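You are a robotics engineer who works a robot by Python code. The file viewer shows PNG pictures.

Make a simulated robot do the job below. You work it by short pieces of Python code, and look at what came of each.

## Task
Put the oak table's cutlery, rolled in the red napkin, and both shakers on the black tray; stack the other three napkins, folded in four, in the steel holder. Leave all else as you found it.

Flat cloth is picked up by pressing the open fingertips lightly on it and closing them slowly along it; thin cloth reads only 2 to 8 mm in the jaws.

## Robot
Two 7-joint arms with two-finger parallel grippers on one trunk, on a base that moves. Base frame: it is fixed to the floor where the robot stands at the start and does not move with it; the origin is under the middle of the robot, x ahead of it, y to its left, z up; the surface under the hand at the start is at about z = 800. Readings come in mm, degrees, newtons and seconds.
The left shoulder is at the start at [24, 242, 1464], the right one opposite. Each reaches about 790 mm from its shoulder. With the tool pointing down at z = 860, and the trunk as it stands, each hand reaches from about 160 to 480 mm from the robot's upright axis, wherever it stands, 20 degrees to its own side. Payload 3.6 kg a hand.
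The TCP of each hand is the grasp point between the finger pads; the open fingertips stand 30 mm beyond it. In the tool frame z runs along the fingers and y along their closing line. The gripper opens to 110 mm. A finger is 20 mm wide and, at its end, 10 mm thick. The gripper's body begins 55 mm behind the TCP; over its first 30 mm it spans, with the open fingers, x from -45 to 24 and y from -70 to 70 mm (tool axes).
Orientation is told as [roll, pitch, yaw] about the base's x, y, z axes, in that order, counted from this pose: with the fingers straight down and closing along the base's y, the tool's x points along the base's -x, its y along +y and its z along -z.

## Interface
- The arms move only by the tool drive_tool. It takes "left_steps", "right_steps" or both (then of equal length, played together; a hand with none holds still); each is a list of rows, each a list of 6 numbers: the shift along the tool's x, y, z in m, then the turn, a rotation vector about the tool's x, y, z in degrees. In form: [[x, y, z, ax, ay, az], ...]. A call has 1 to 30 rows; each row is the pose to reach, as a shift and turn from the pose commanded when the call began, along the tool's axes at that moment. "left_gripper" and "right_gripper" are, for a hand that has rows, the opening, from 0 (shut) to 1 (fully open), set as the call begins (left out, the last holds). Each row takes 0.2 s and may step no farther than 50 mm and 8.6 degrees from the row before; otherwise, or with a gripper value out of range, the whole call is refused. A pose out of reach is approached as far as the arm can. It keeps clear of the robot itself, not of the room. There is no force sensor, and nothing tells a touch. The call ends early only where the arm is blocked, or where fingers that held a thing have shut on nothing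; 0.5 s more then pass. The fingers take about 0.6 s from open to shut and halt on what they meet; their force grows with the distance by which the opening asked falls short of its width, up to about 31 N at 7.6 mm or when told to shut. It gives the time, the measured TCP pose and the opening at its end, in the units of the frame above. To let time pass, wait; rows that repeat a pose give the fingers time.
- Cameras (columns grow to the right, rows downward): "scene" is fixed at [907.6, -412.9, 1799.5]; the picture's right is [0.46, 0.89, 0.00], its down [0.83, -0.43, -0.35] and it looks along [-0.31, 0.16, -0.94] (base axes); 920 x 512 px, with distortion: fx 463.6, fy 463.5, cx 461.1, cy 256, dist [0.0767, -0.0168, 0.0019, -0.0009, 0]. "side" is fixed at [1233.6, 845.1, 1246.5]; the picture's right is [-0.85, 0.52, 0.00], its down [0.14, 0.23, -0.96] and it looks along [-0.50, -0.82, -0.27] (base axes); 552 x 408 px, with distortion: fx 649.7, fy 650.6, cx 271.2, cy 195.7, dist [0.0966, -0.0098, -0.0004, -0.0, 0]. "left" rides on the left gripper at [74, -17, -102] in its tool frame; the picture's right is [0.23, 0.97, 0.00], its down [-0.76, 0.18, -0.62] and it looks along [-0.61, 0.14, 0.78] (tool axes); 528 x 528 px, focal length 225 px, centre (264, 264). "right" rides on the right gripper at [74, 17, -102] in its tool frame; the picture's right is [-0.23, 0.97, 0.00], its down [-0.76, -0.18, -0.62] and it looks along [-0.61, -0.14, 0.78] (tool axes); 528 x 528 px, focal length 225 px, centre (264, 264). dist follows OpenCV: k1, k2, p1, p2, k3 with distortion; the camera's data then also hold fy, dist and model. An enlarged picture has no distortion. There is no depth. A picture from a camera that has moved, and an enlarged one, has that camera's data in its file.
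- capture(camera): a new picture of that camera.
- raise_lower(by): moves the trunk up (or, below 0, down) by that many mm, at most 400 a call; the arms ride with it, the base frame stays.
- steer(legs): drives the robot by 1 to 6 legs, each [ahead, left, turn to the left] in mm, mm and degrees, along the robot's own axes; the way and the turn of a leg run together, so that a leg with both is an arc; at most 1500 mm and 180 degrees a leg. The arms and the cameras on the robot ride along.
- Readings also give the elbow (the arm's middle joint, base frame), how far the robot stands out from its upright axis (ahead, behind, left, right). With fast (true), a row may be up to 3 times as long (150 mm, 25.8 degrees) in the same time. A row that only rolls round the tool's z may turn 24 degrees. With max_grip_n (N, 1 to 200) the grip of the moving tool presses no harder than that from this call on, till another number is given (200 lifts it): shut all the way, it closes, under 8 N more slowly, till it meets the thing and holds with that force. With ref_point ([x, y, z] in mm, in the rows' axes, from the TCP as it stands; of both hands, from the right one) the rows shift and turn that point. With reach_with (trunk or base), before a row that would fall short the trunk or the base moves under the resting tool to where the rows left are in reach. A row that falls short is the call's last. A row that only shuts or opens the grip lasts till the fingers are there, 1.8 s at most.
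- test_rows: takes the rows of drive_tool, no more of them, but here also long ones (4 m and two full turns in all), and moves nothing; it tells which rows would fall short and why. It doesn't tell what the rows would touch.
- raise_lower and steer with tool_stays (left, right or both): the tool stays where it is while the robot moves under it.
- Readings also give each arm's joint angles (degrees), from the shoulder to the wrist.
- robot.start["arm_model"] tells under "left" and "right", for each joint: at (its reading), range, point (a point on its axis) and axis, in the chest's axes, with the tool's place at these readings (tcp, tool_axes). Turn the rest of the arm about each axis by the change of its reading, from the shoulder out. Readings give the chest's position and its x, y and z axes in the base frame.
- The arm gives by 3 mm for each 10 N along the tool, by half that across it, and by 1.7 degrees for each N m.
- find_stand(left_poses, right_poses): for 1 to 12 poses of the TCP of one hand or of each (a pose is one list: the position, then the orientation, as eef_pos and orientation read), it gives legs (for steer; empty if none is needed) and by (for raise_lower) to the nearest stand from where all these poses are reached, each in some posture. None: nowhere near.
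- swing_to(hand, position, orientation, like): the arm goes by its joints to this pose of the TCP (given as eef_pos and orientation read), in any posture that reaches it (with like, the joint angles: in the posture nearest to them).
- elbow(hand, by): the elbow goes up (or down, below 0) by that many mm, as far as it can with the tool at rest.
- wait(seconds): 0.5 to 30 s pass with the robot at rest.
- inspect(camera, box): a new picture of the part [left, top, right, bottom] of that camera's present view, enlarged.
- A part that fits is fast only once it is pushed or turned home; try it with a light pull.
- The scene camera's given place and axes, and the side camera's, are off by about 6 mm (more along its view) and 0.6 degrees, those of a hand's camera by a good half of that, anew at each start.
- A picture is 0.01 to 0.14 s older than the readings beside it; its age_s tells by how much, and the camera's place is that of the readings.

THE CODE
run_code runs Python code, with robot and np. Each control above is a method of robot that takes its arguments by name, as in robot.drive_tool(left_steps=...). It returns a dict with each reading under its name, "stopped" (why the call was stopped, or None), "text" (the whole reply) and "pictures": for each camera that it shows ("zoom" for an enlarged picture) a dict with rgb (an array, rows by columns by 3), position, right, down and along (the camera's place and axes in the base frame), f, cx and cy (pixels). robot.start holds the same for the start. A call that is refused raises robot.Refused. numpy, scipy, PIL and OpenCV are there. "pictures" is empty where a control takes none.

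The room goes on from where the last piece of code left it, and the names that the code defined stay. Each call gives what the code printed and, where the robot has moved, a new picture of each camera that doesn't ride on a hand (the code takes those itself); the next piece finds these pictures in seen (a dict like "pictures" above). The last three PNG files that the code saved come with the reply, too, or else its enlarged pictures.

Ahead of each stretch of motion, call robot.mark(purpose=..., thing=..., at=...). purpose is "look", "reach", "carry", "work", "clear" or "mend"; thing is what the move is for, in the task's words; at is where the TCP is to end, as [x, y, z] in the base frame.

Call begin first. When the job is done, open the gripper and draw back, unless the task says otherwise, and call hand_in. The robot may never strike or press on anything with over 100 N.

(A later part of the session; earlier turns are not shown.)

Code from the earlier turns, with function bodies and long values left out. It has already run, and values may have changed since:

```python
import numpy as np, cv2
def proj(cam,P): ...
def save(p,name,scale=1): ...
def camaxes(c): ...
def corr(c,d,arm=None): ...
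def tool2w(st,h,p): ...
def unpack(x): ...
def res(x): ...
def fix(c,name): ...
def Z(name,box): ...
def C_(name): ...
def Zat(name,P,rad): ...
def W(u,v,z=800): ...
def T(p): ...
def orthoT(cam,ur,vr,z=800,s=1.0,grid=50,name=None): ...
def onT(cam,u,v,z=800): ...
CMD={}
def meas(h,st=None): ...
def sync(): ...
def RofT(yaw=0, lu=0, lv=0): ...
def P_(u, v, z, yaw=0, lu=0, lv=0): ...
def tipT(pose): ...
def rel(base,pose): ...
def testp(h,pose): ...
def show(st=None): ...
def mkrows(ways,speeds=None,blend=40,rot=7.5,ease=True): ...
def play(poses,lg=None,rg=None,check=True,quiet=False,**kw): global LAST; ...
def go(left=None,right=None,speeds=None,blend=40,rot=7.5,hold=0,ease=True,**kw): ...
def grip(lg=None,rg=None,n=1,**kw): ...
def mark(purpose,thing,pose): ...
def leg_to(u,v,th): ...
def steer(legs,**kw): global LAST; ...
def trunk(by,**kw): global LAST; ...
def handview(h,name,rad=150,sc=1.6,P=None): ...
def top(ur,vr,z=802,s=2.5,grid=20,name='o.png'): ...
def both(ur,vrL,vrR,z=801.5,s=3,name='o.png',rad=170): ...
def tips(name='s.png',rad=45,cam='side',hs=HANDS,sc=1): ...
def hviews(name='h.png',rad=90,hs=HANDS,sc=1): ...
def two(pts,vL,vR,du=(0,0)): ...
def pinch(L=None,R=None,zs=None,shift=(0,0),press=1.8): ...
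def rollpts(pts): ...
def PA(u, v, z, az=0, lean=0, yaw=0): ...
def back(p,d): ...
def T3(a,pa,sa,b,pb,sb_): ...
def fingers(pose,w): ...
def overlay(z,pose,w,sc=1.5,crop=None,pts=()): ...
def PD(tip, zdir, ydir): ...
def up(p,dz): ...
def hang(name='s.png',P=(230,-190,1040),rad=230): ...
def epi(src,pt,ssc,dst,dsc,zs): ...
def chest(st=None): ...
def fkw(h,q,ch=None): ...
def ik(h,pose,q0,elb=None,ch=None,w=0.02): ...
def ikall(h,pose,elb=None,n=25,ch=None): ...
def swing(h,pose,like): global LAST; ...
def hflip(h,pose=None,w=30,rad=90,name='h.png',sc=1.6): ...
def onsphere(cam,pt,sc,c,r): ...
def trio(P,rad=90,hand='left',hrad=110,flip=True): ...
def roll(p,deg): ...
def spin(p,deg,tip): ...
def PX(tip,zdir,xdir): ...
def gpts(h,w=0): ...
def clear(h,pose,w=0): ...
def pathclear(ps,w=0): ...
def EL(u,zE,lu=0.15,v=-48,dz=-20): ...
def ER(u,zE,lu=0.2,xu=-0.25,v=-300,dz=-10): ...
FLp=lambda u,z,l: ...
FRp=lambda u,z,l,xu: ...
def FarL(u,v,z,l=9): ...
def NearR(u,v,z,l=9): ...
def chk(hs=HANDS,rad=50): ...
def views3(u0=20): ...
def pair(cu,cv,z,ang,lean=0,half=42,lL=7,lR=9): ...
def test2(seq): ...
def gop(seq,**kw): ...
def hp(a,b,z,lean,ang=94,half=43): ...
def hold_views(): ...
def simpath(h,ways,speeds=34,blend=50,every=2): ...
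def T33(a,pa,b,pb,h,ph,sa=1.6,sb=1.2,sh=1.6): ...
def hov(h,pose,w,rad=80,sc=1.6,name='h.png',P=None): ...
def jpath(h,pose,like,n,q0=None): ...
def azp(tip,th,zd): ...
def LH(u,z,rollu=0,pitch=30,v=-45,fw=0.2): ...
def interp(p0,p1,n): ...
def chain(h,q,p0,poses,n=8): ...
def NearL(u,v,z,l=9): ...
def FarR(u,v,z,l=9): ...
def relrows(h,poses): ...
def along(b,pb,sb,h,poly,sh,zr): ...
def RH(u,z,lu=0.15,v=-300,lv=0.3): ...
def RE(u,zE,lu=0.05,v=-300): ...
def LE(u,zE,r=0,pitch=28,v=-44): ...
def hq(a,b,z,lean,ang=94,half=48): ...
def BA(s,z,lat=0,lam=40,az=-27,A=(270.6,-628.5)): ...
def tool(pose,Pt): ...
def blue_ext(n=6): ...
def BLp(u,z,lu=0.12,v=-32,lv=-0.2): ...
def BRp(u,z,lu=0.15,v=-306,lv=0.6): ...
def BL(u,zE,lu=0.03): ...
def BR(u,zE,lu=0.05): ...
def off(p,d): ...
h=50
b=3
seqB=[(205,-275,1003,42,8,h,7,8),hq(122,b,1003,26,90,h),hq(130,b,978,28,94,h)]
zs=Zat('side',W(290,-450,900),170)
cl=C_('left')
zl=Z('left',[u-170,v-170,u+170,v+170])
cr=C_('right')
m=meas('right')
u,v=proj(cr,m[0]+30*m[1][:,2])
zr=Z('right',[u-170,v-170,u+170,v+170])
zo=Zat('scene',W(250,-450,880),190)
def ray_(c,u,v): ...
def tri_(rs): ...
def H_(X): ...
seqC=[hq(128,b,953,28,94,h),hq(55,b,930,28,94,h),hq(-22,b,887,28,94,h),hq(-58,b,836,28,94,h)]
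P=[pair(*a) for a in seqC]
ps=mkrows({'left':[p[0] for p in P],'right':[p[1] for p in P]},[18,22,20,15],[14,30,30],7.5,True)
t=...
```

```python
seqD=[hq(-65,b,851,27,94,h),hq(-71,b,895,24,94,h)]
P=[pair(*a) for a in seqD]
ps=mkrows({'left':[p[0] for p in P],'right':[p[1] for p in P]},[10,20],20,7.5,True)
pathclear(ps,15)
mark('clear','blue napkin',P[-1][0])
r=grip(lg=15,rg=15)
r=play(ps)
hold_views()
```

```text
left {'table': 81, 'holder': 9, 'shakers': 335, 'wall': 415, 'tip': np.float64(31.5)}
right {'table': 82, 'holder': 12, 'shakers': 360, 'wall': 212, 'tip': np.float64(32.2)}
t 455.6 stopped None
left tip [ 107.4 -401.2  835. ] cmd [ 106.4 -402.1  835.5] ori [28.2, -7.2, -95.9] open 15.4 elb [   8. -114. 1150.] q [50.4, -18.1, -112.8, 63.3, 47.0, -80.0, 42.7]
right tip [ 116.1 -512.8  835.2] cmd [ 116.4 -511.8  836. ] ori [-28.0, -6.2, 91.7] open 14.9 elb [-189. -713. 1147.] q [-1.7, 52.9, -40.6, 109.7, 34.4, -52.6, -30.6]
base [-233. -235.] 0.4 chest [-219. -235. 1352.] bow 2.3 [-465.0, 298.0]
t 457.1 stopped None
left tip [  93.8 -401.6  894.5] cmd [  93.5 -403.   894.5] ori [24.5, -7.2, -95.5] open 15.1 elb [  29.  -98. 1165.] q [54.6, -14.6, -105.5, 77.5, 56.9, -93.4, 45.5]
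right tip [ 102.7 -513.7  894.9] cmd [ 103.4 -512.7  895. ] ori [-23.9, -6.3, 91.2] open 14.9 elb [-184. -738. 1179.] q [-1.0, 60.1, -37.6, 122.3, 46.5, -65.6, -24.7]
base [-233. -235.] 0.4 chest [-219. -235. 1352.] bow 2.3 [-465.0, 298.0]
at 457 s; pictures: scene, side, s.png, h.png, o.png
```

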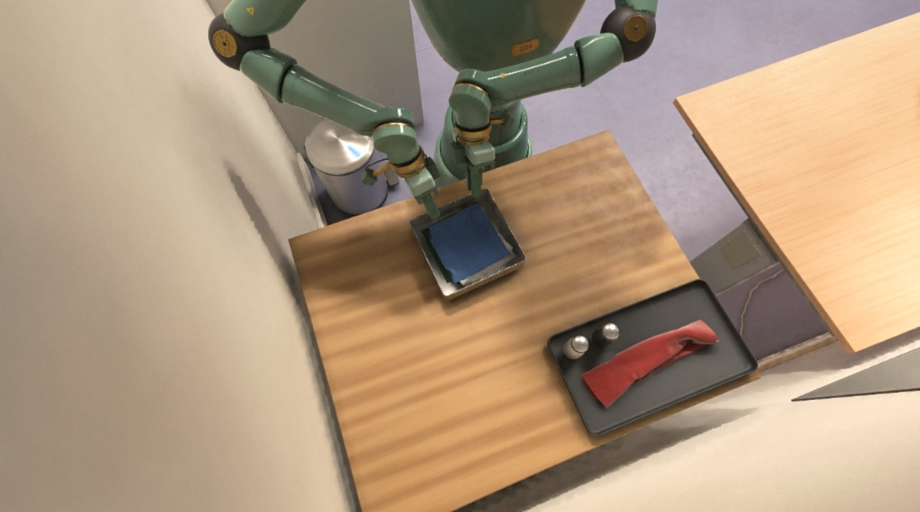

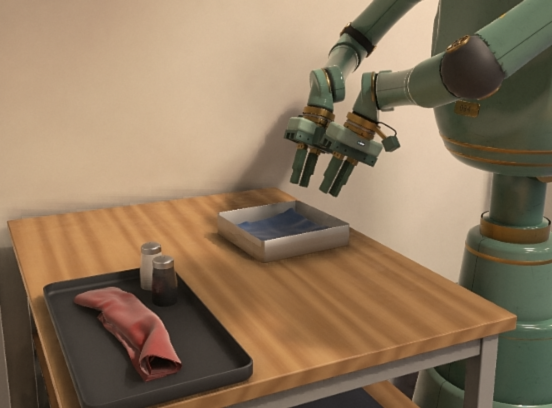

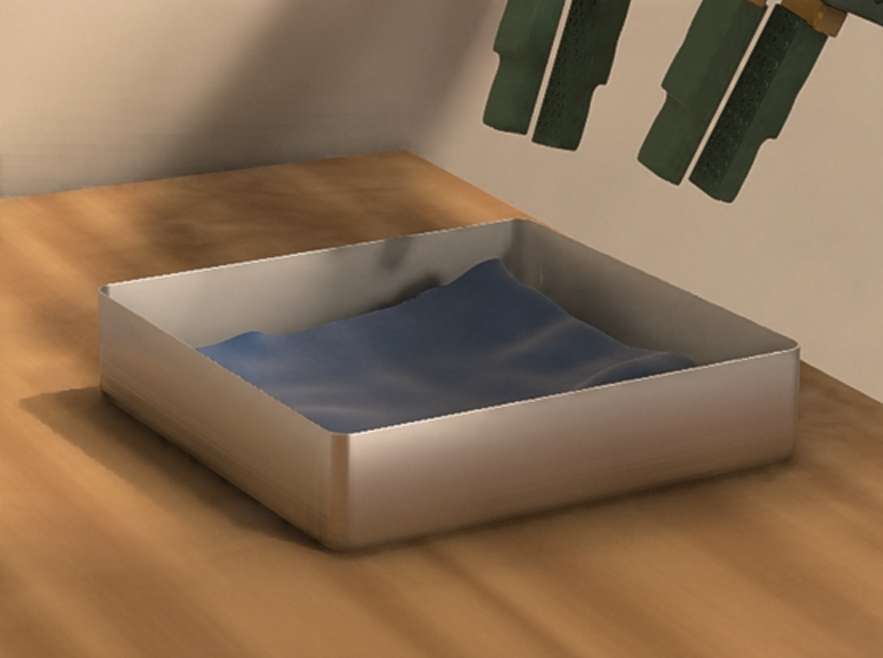

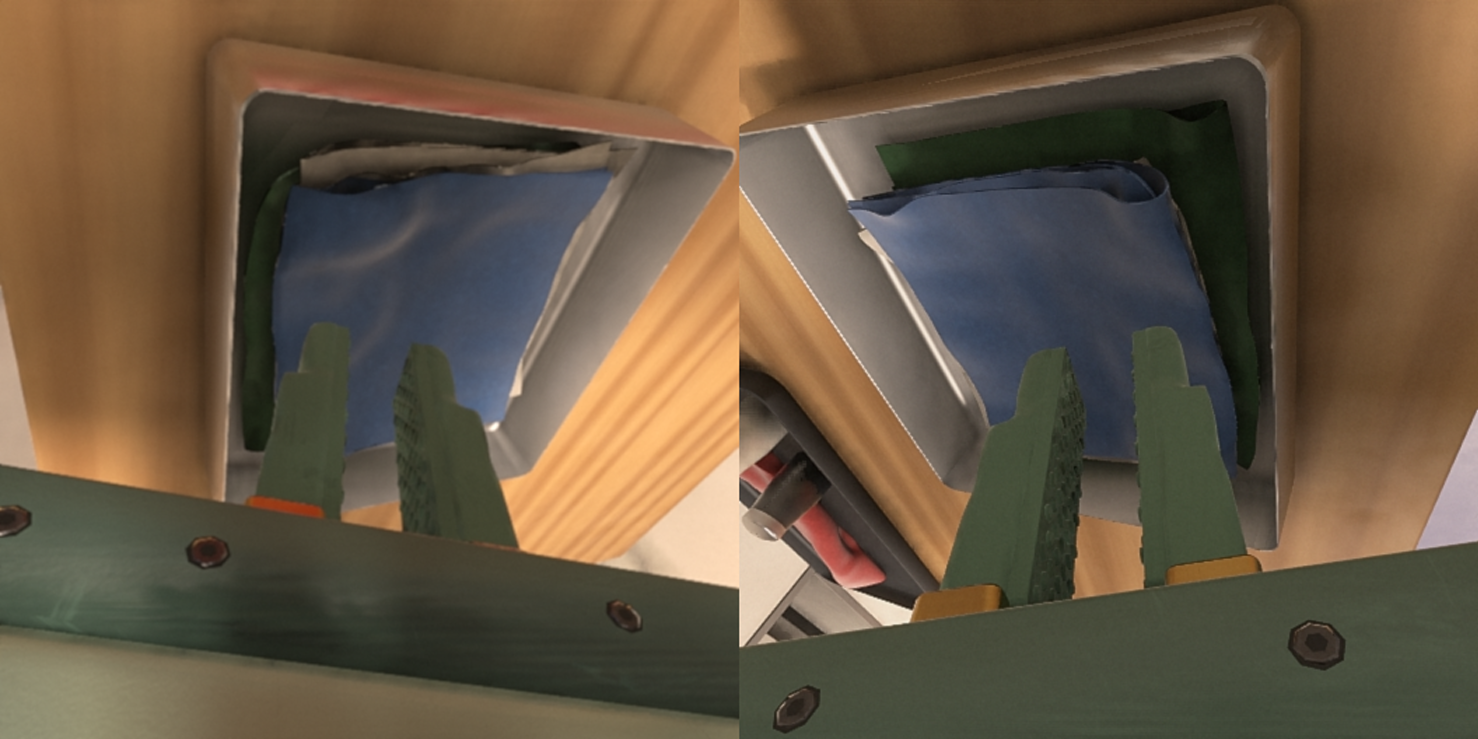

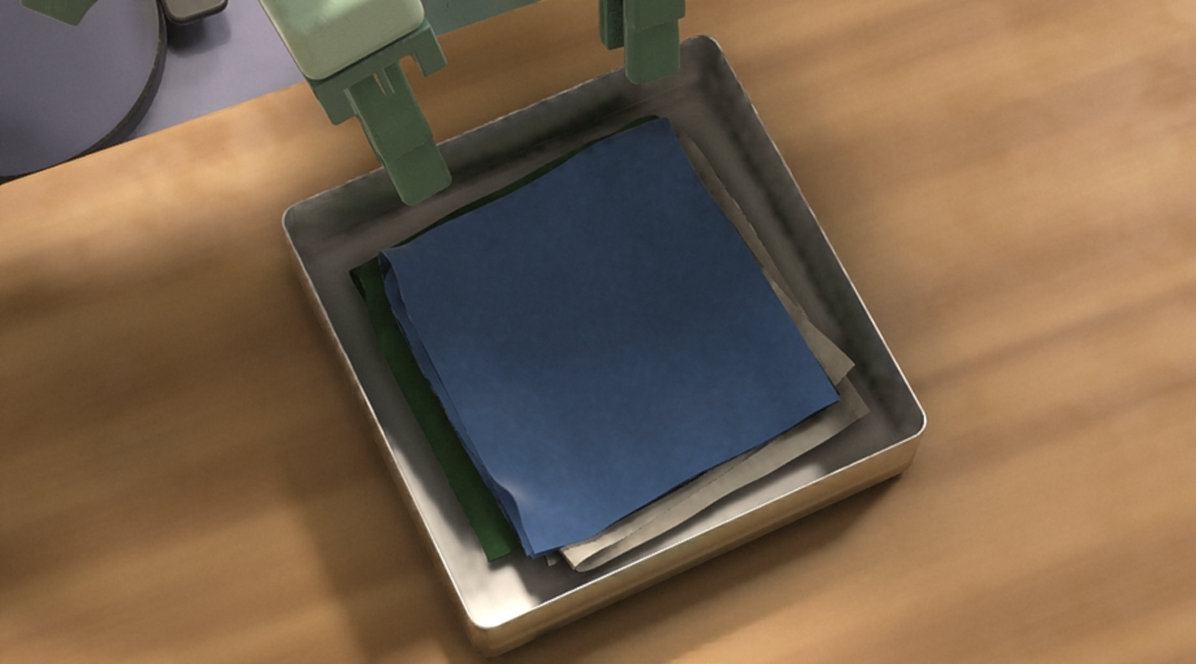

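```python
L1=pair(95,-330,950,90,18,75,8,7); L2=pair(95,-270,1000,86,14,110,6,6)
ps=mkrows({'left':[L1[0],L2[0]],'right':[L1[1],L2[1]]},[36,36],40,7.5,True)
print(len(ps['left'])); pathclear(ps,110)
t=robot.test_rows(left_steps=[rel(CMD['left'],p) for p in ps['left']],right_steps=[rel(CMD['right'],p) for p in ps['right']])['text']; print(t)
if 'every row is in reach' in t and min(clear(hh,p,110)['holder'] for hh in ps for p in ps[hh])>10:
    mark('clear','blue napkin',L2[0])
    r=play(ps,lg=110,rg=110)
    z=Zat('scene',W(330,-330,810),330); save(z,'o.png',1.5)
    z=Zat('scene',W(530,-195,820),190); save(z,'t.png',1.4)
    z=Zat('side',W(520,-200,830),190); save(z,'s.png',1.6)
```

```text
9
left {'table': 148, 'holder': 38, 'shakers': 302, 'wall': 430, 'tip': np.float64(73.9)}
right {'table': 149, 'holder': 38, 'shakers': 312, 'wall': 222, 'tip': np.float64(74.5)}
every row is in reach
t 459.2 stopped None
left tip [ 103.4 -154.1  999.1] cmd [ 102.7 -155.3  999.5] ori [14.4, -5.9, -101.4] open 109.9 elb [  55.  160. 1251.] q [71.9, 34.2, -99.2, 127.8, 77.7, -94.8, 31.9]
right tip [  90.5 -385.7  999.4] cmd [  90.3 -384.7 1000. ] ori [-13.9, -5.6, 81.7] open 109.9 elb [ -89. -645. 1110.] q [22.1, 36.5, -46.4, 135.6, 80.8, -131.6, 24.1]
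base [-233. -235.] 0.4 chest [-219. -235. 1352.] bow 2.3 [-465.0, 298.0]
at 459 s; pictures: scene, side, o.png, t.png, s.png
```

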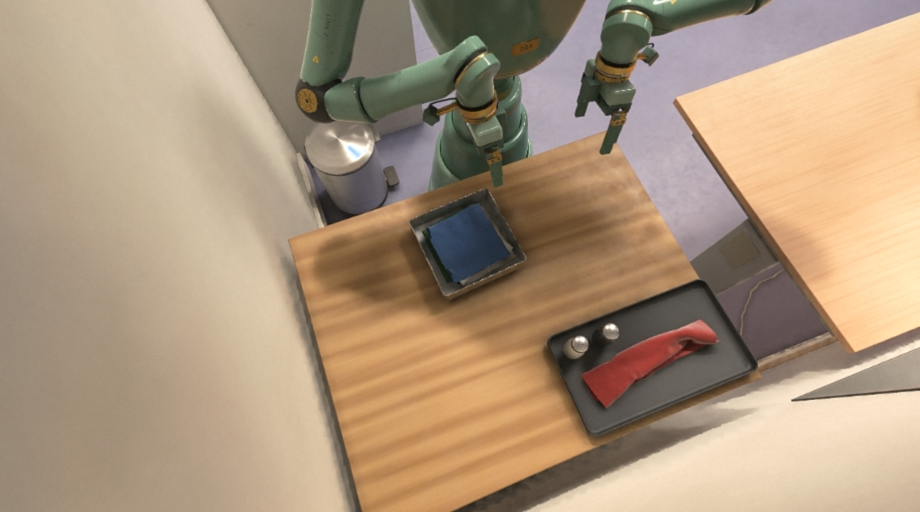

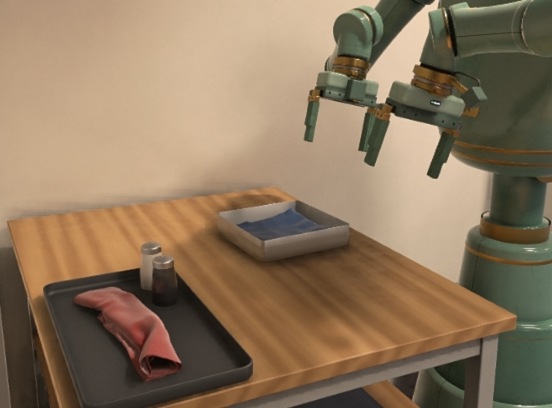

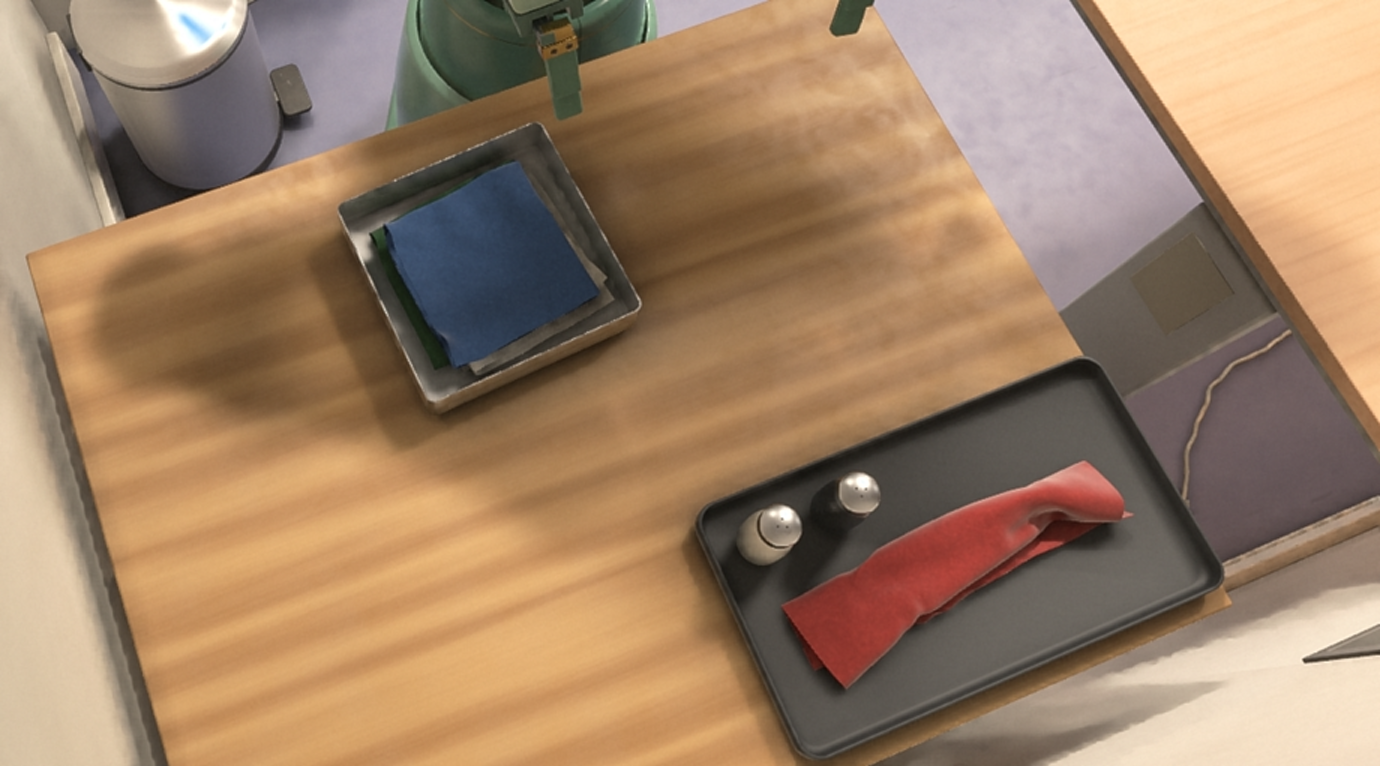

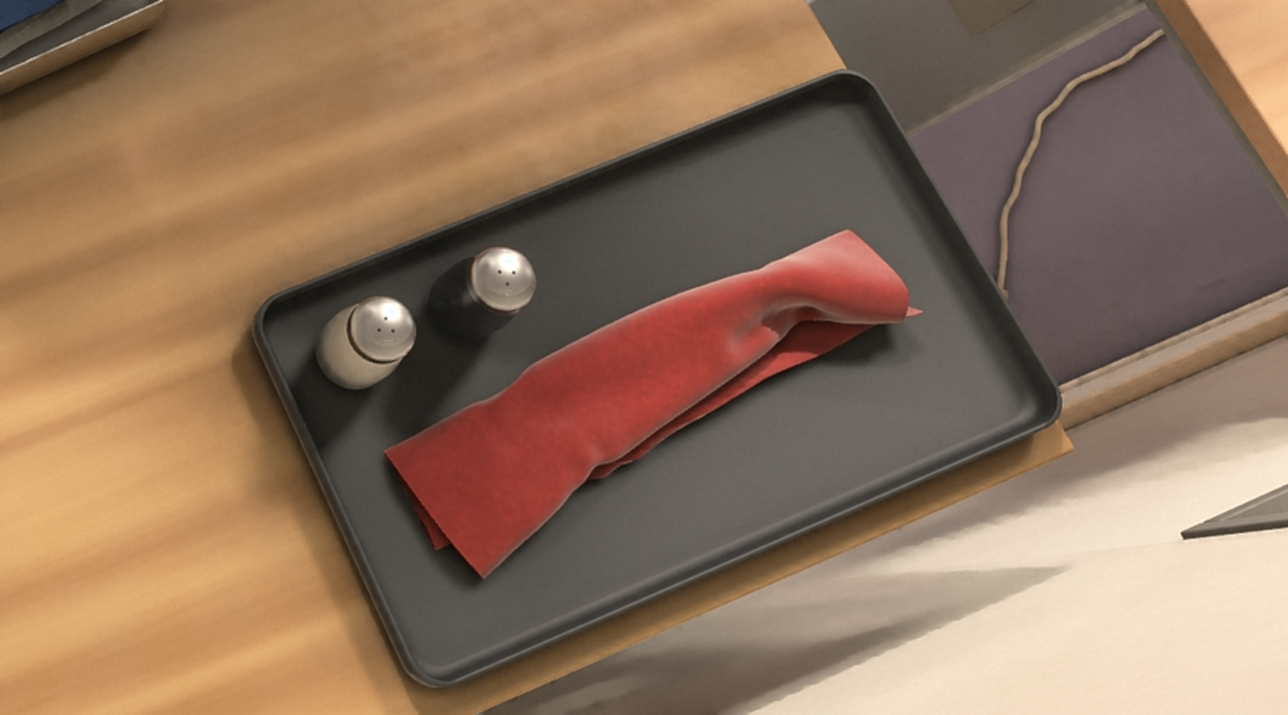

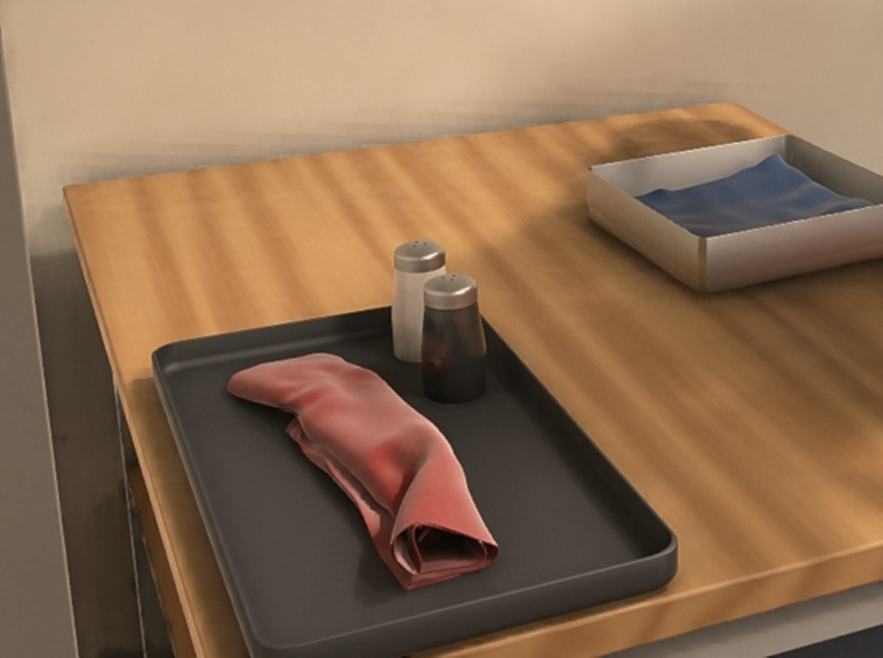

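```python
a=robot.start['pictures']['scene']['rgb']; c=robot.capture(camera='scene')['pictures']['scene']['rgb']
save(np.vstack([a,c]),'cmp.png',1.3)
a2=robot.start['pictures']['side']['rgb']; c2=robot.capture(camera='side')['pictures']['side']['rgb']
save(np.hstack([a2,c2]),'cmp2.png',1.3)
```

```text
at 459 s; pictures: cmp.png, cmp2.png
```

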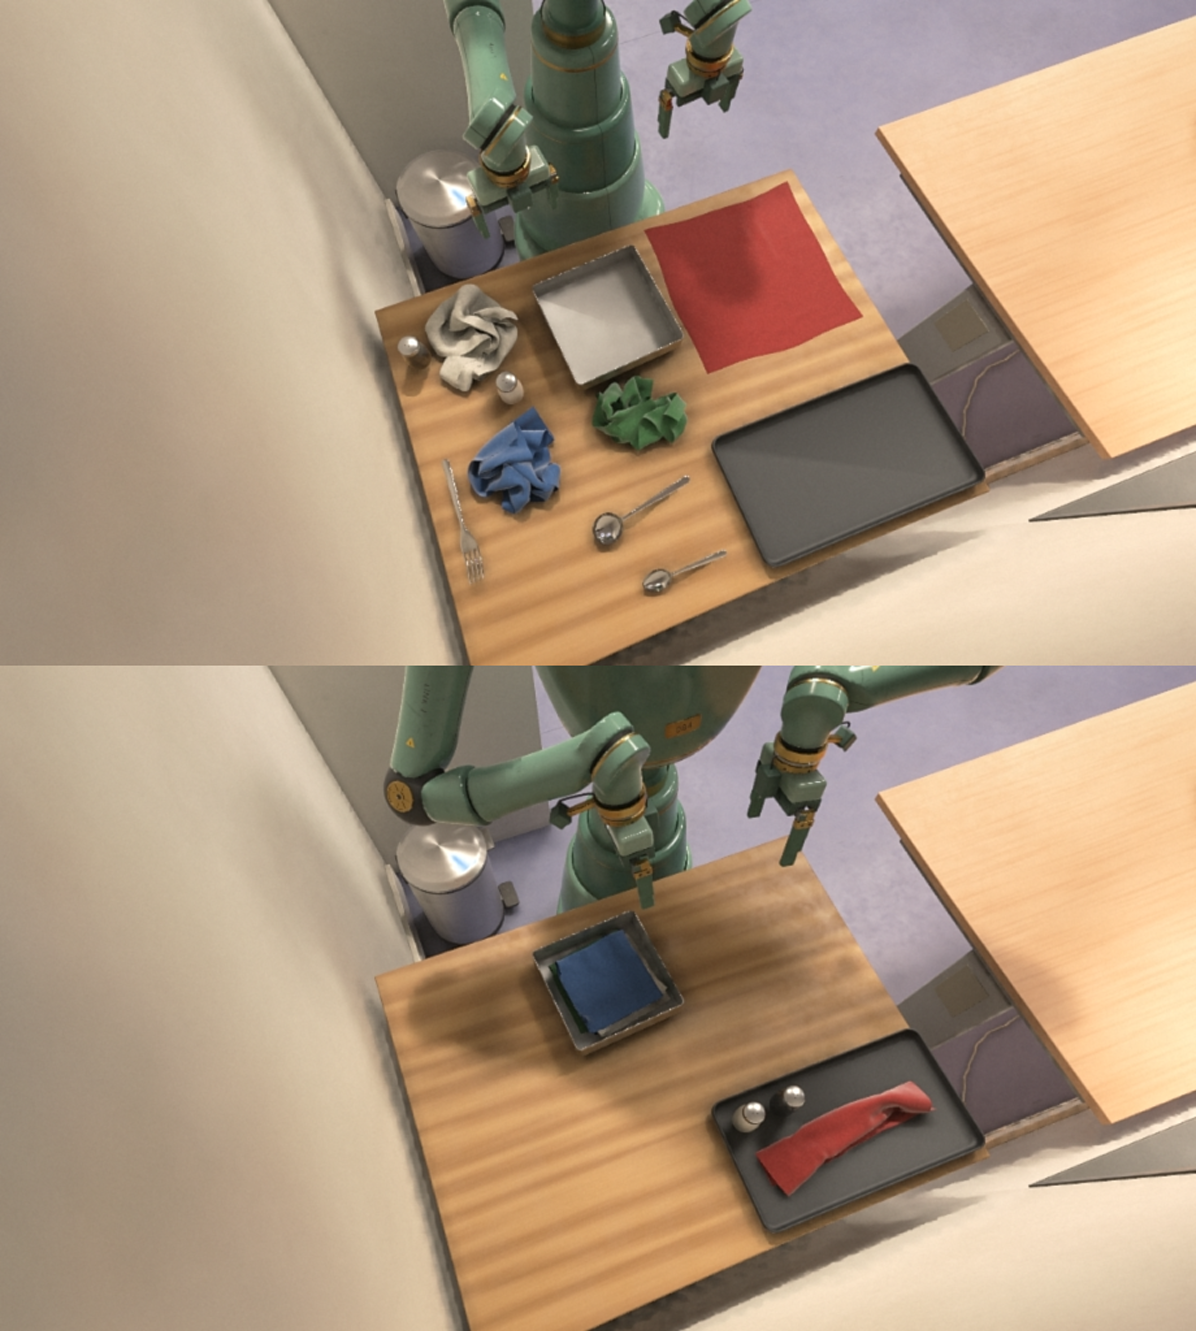

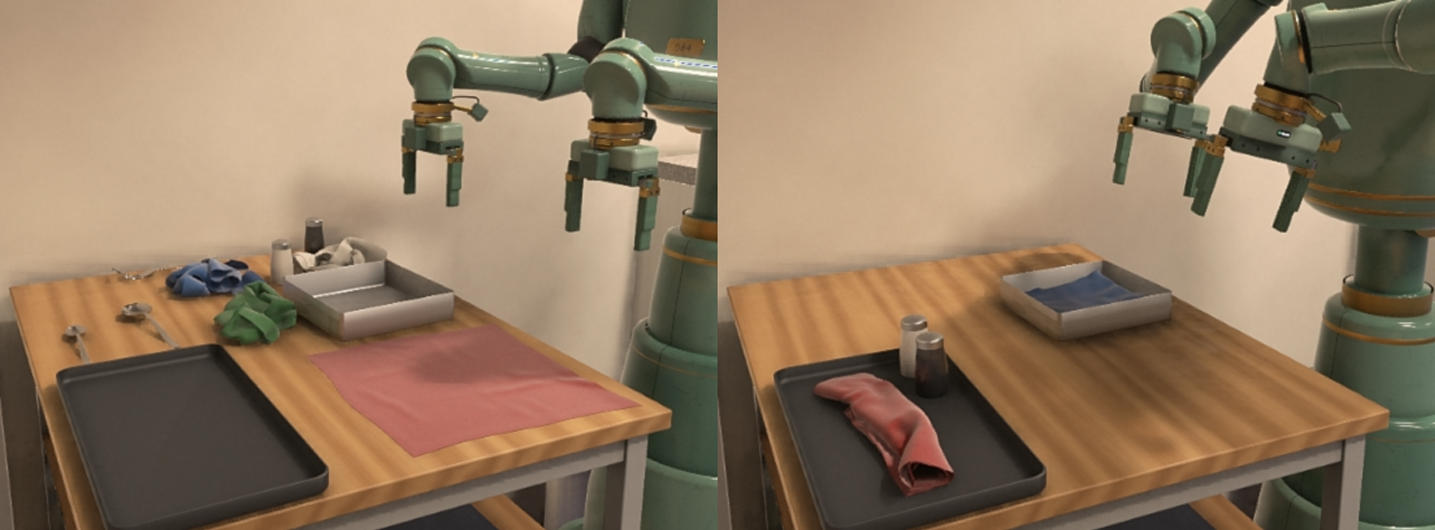

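Request:
hand_in()

```text
Handed in.
```

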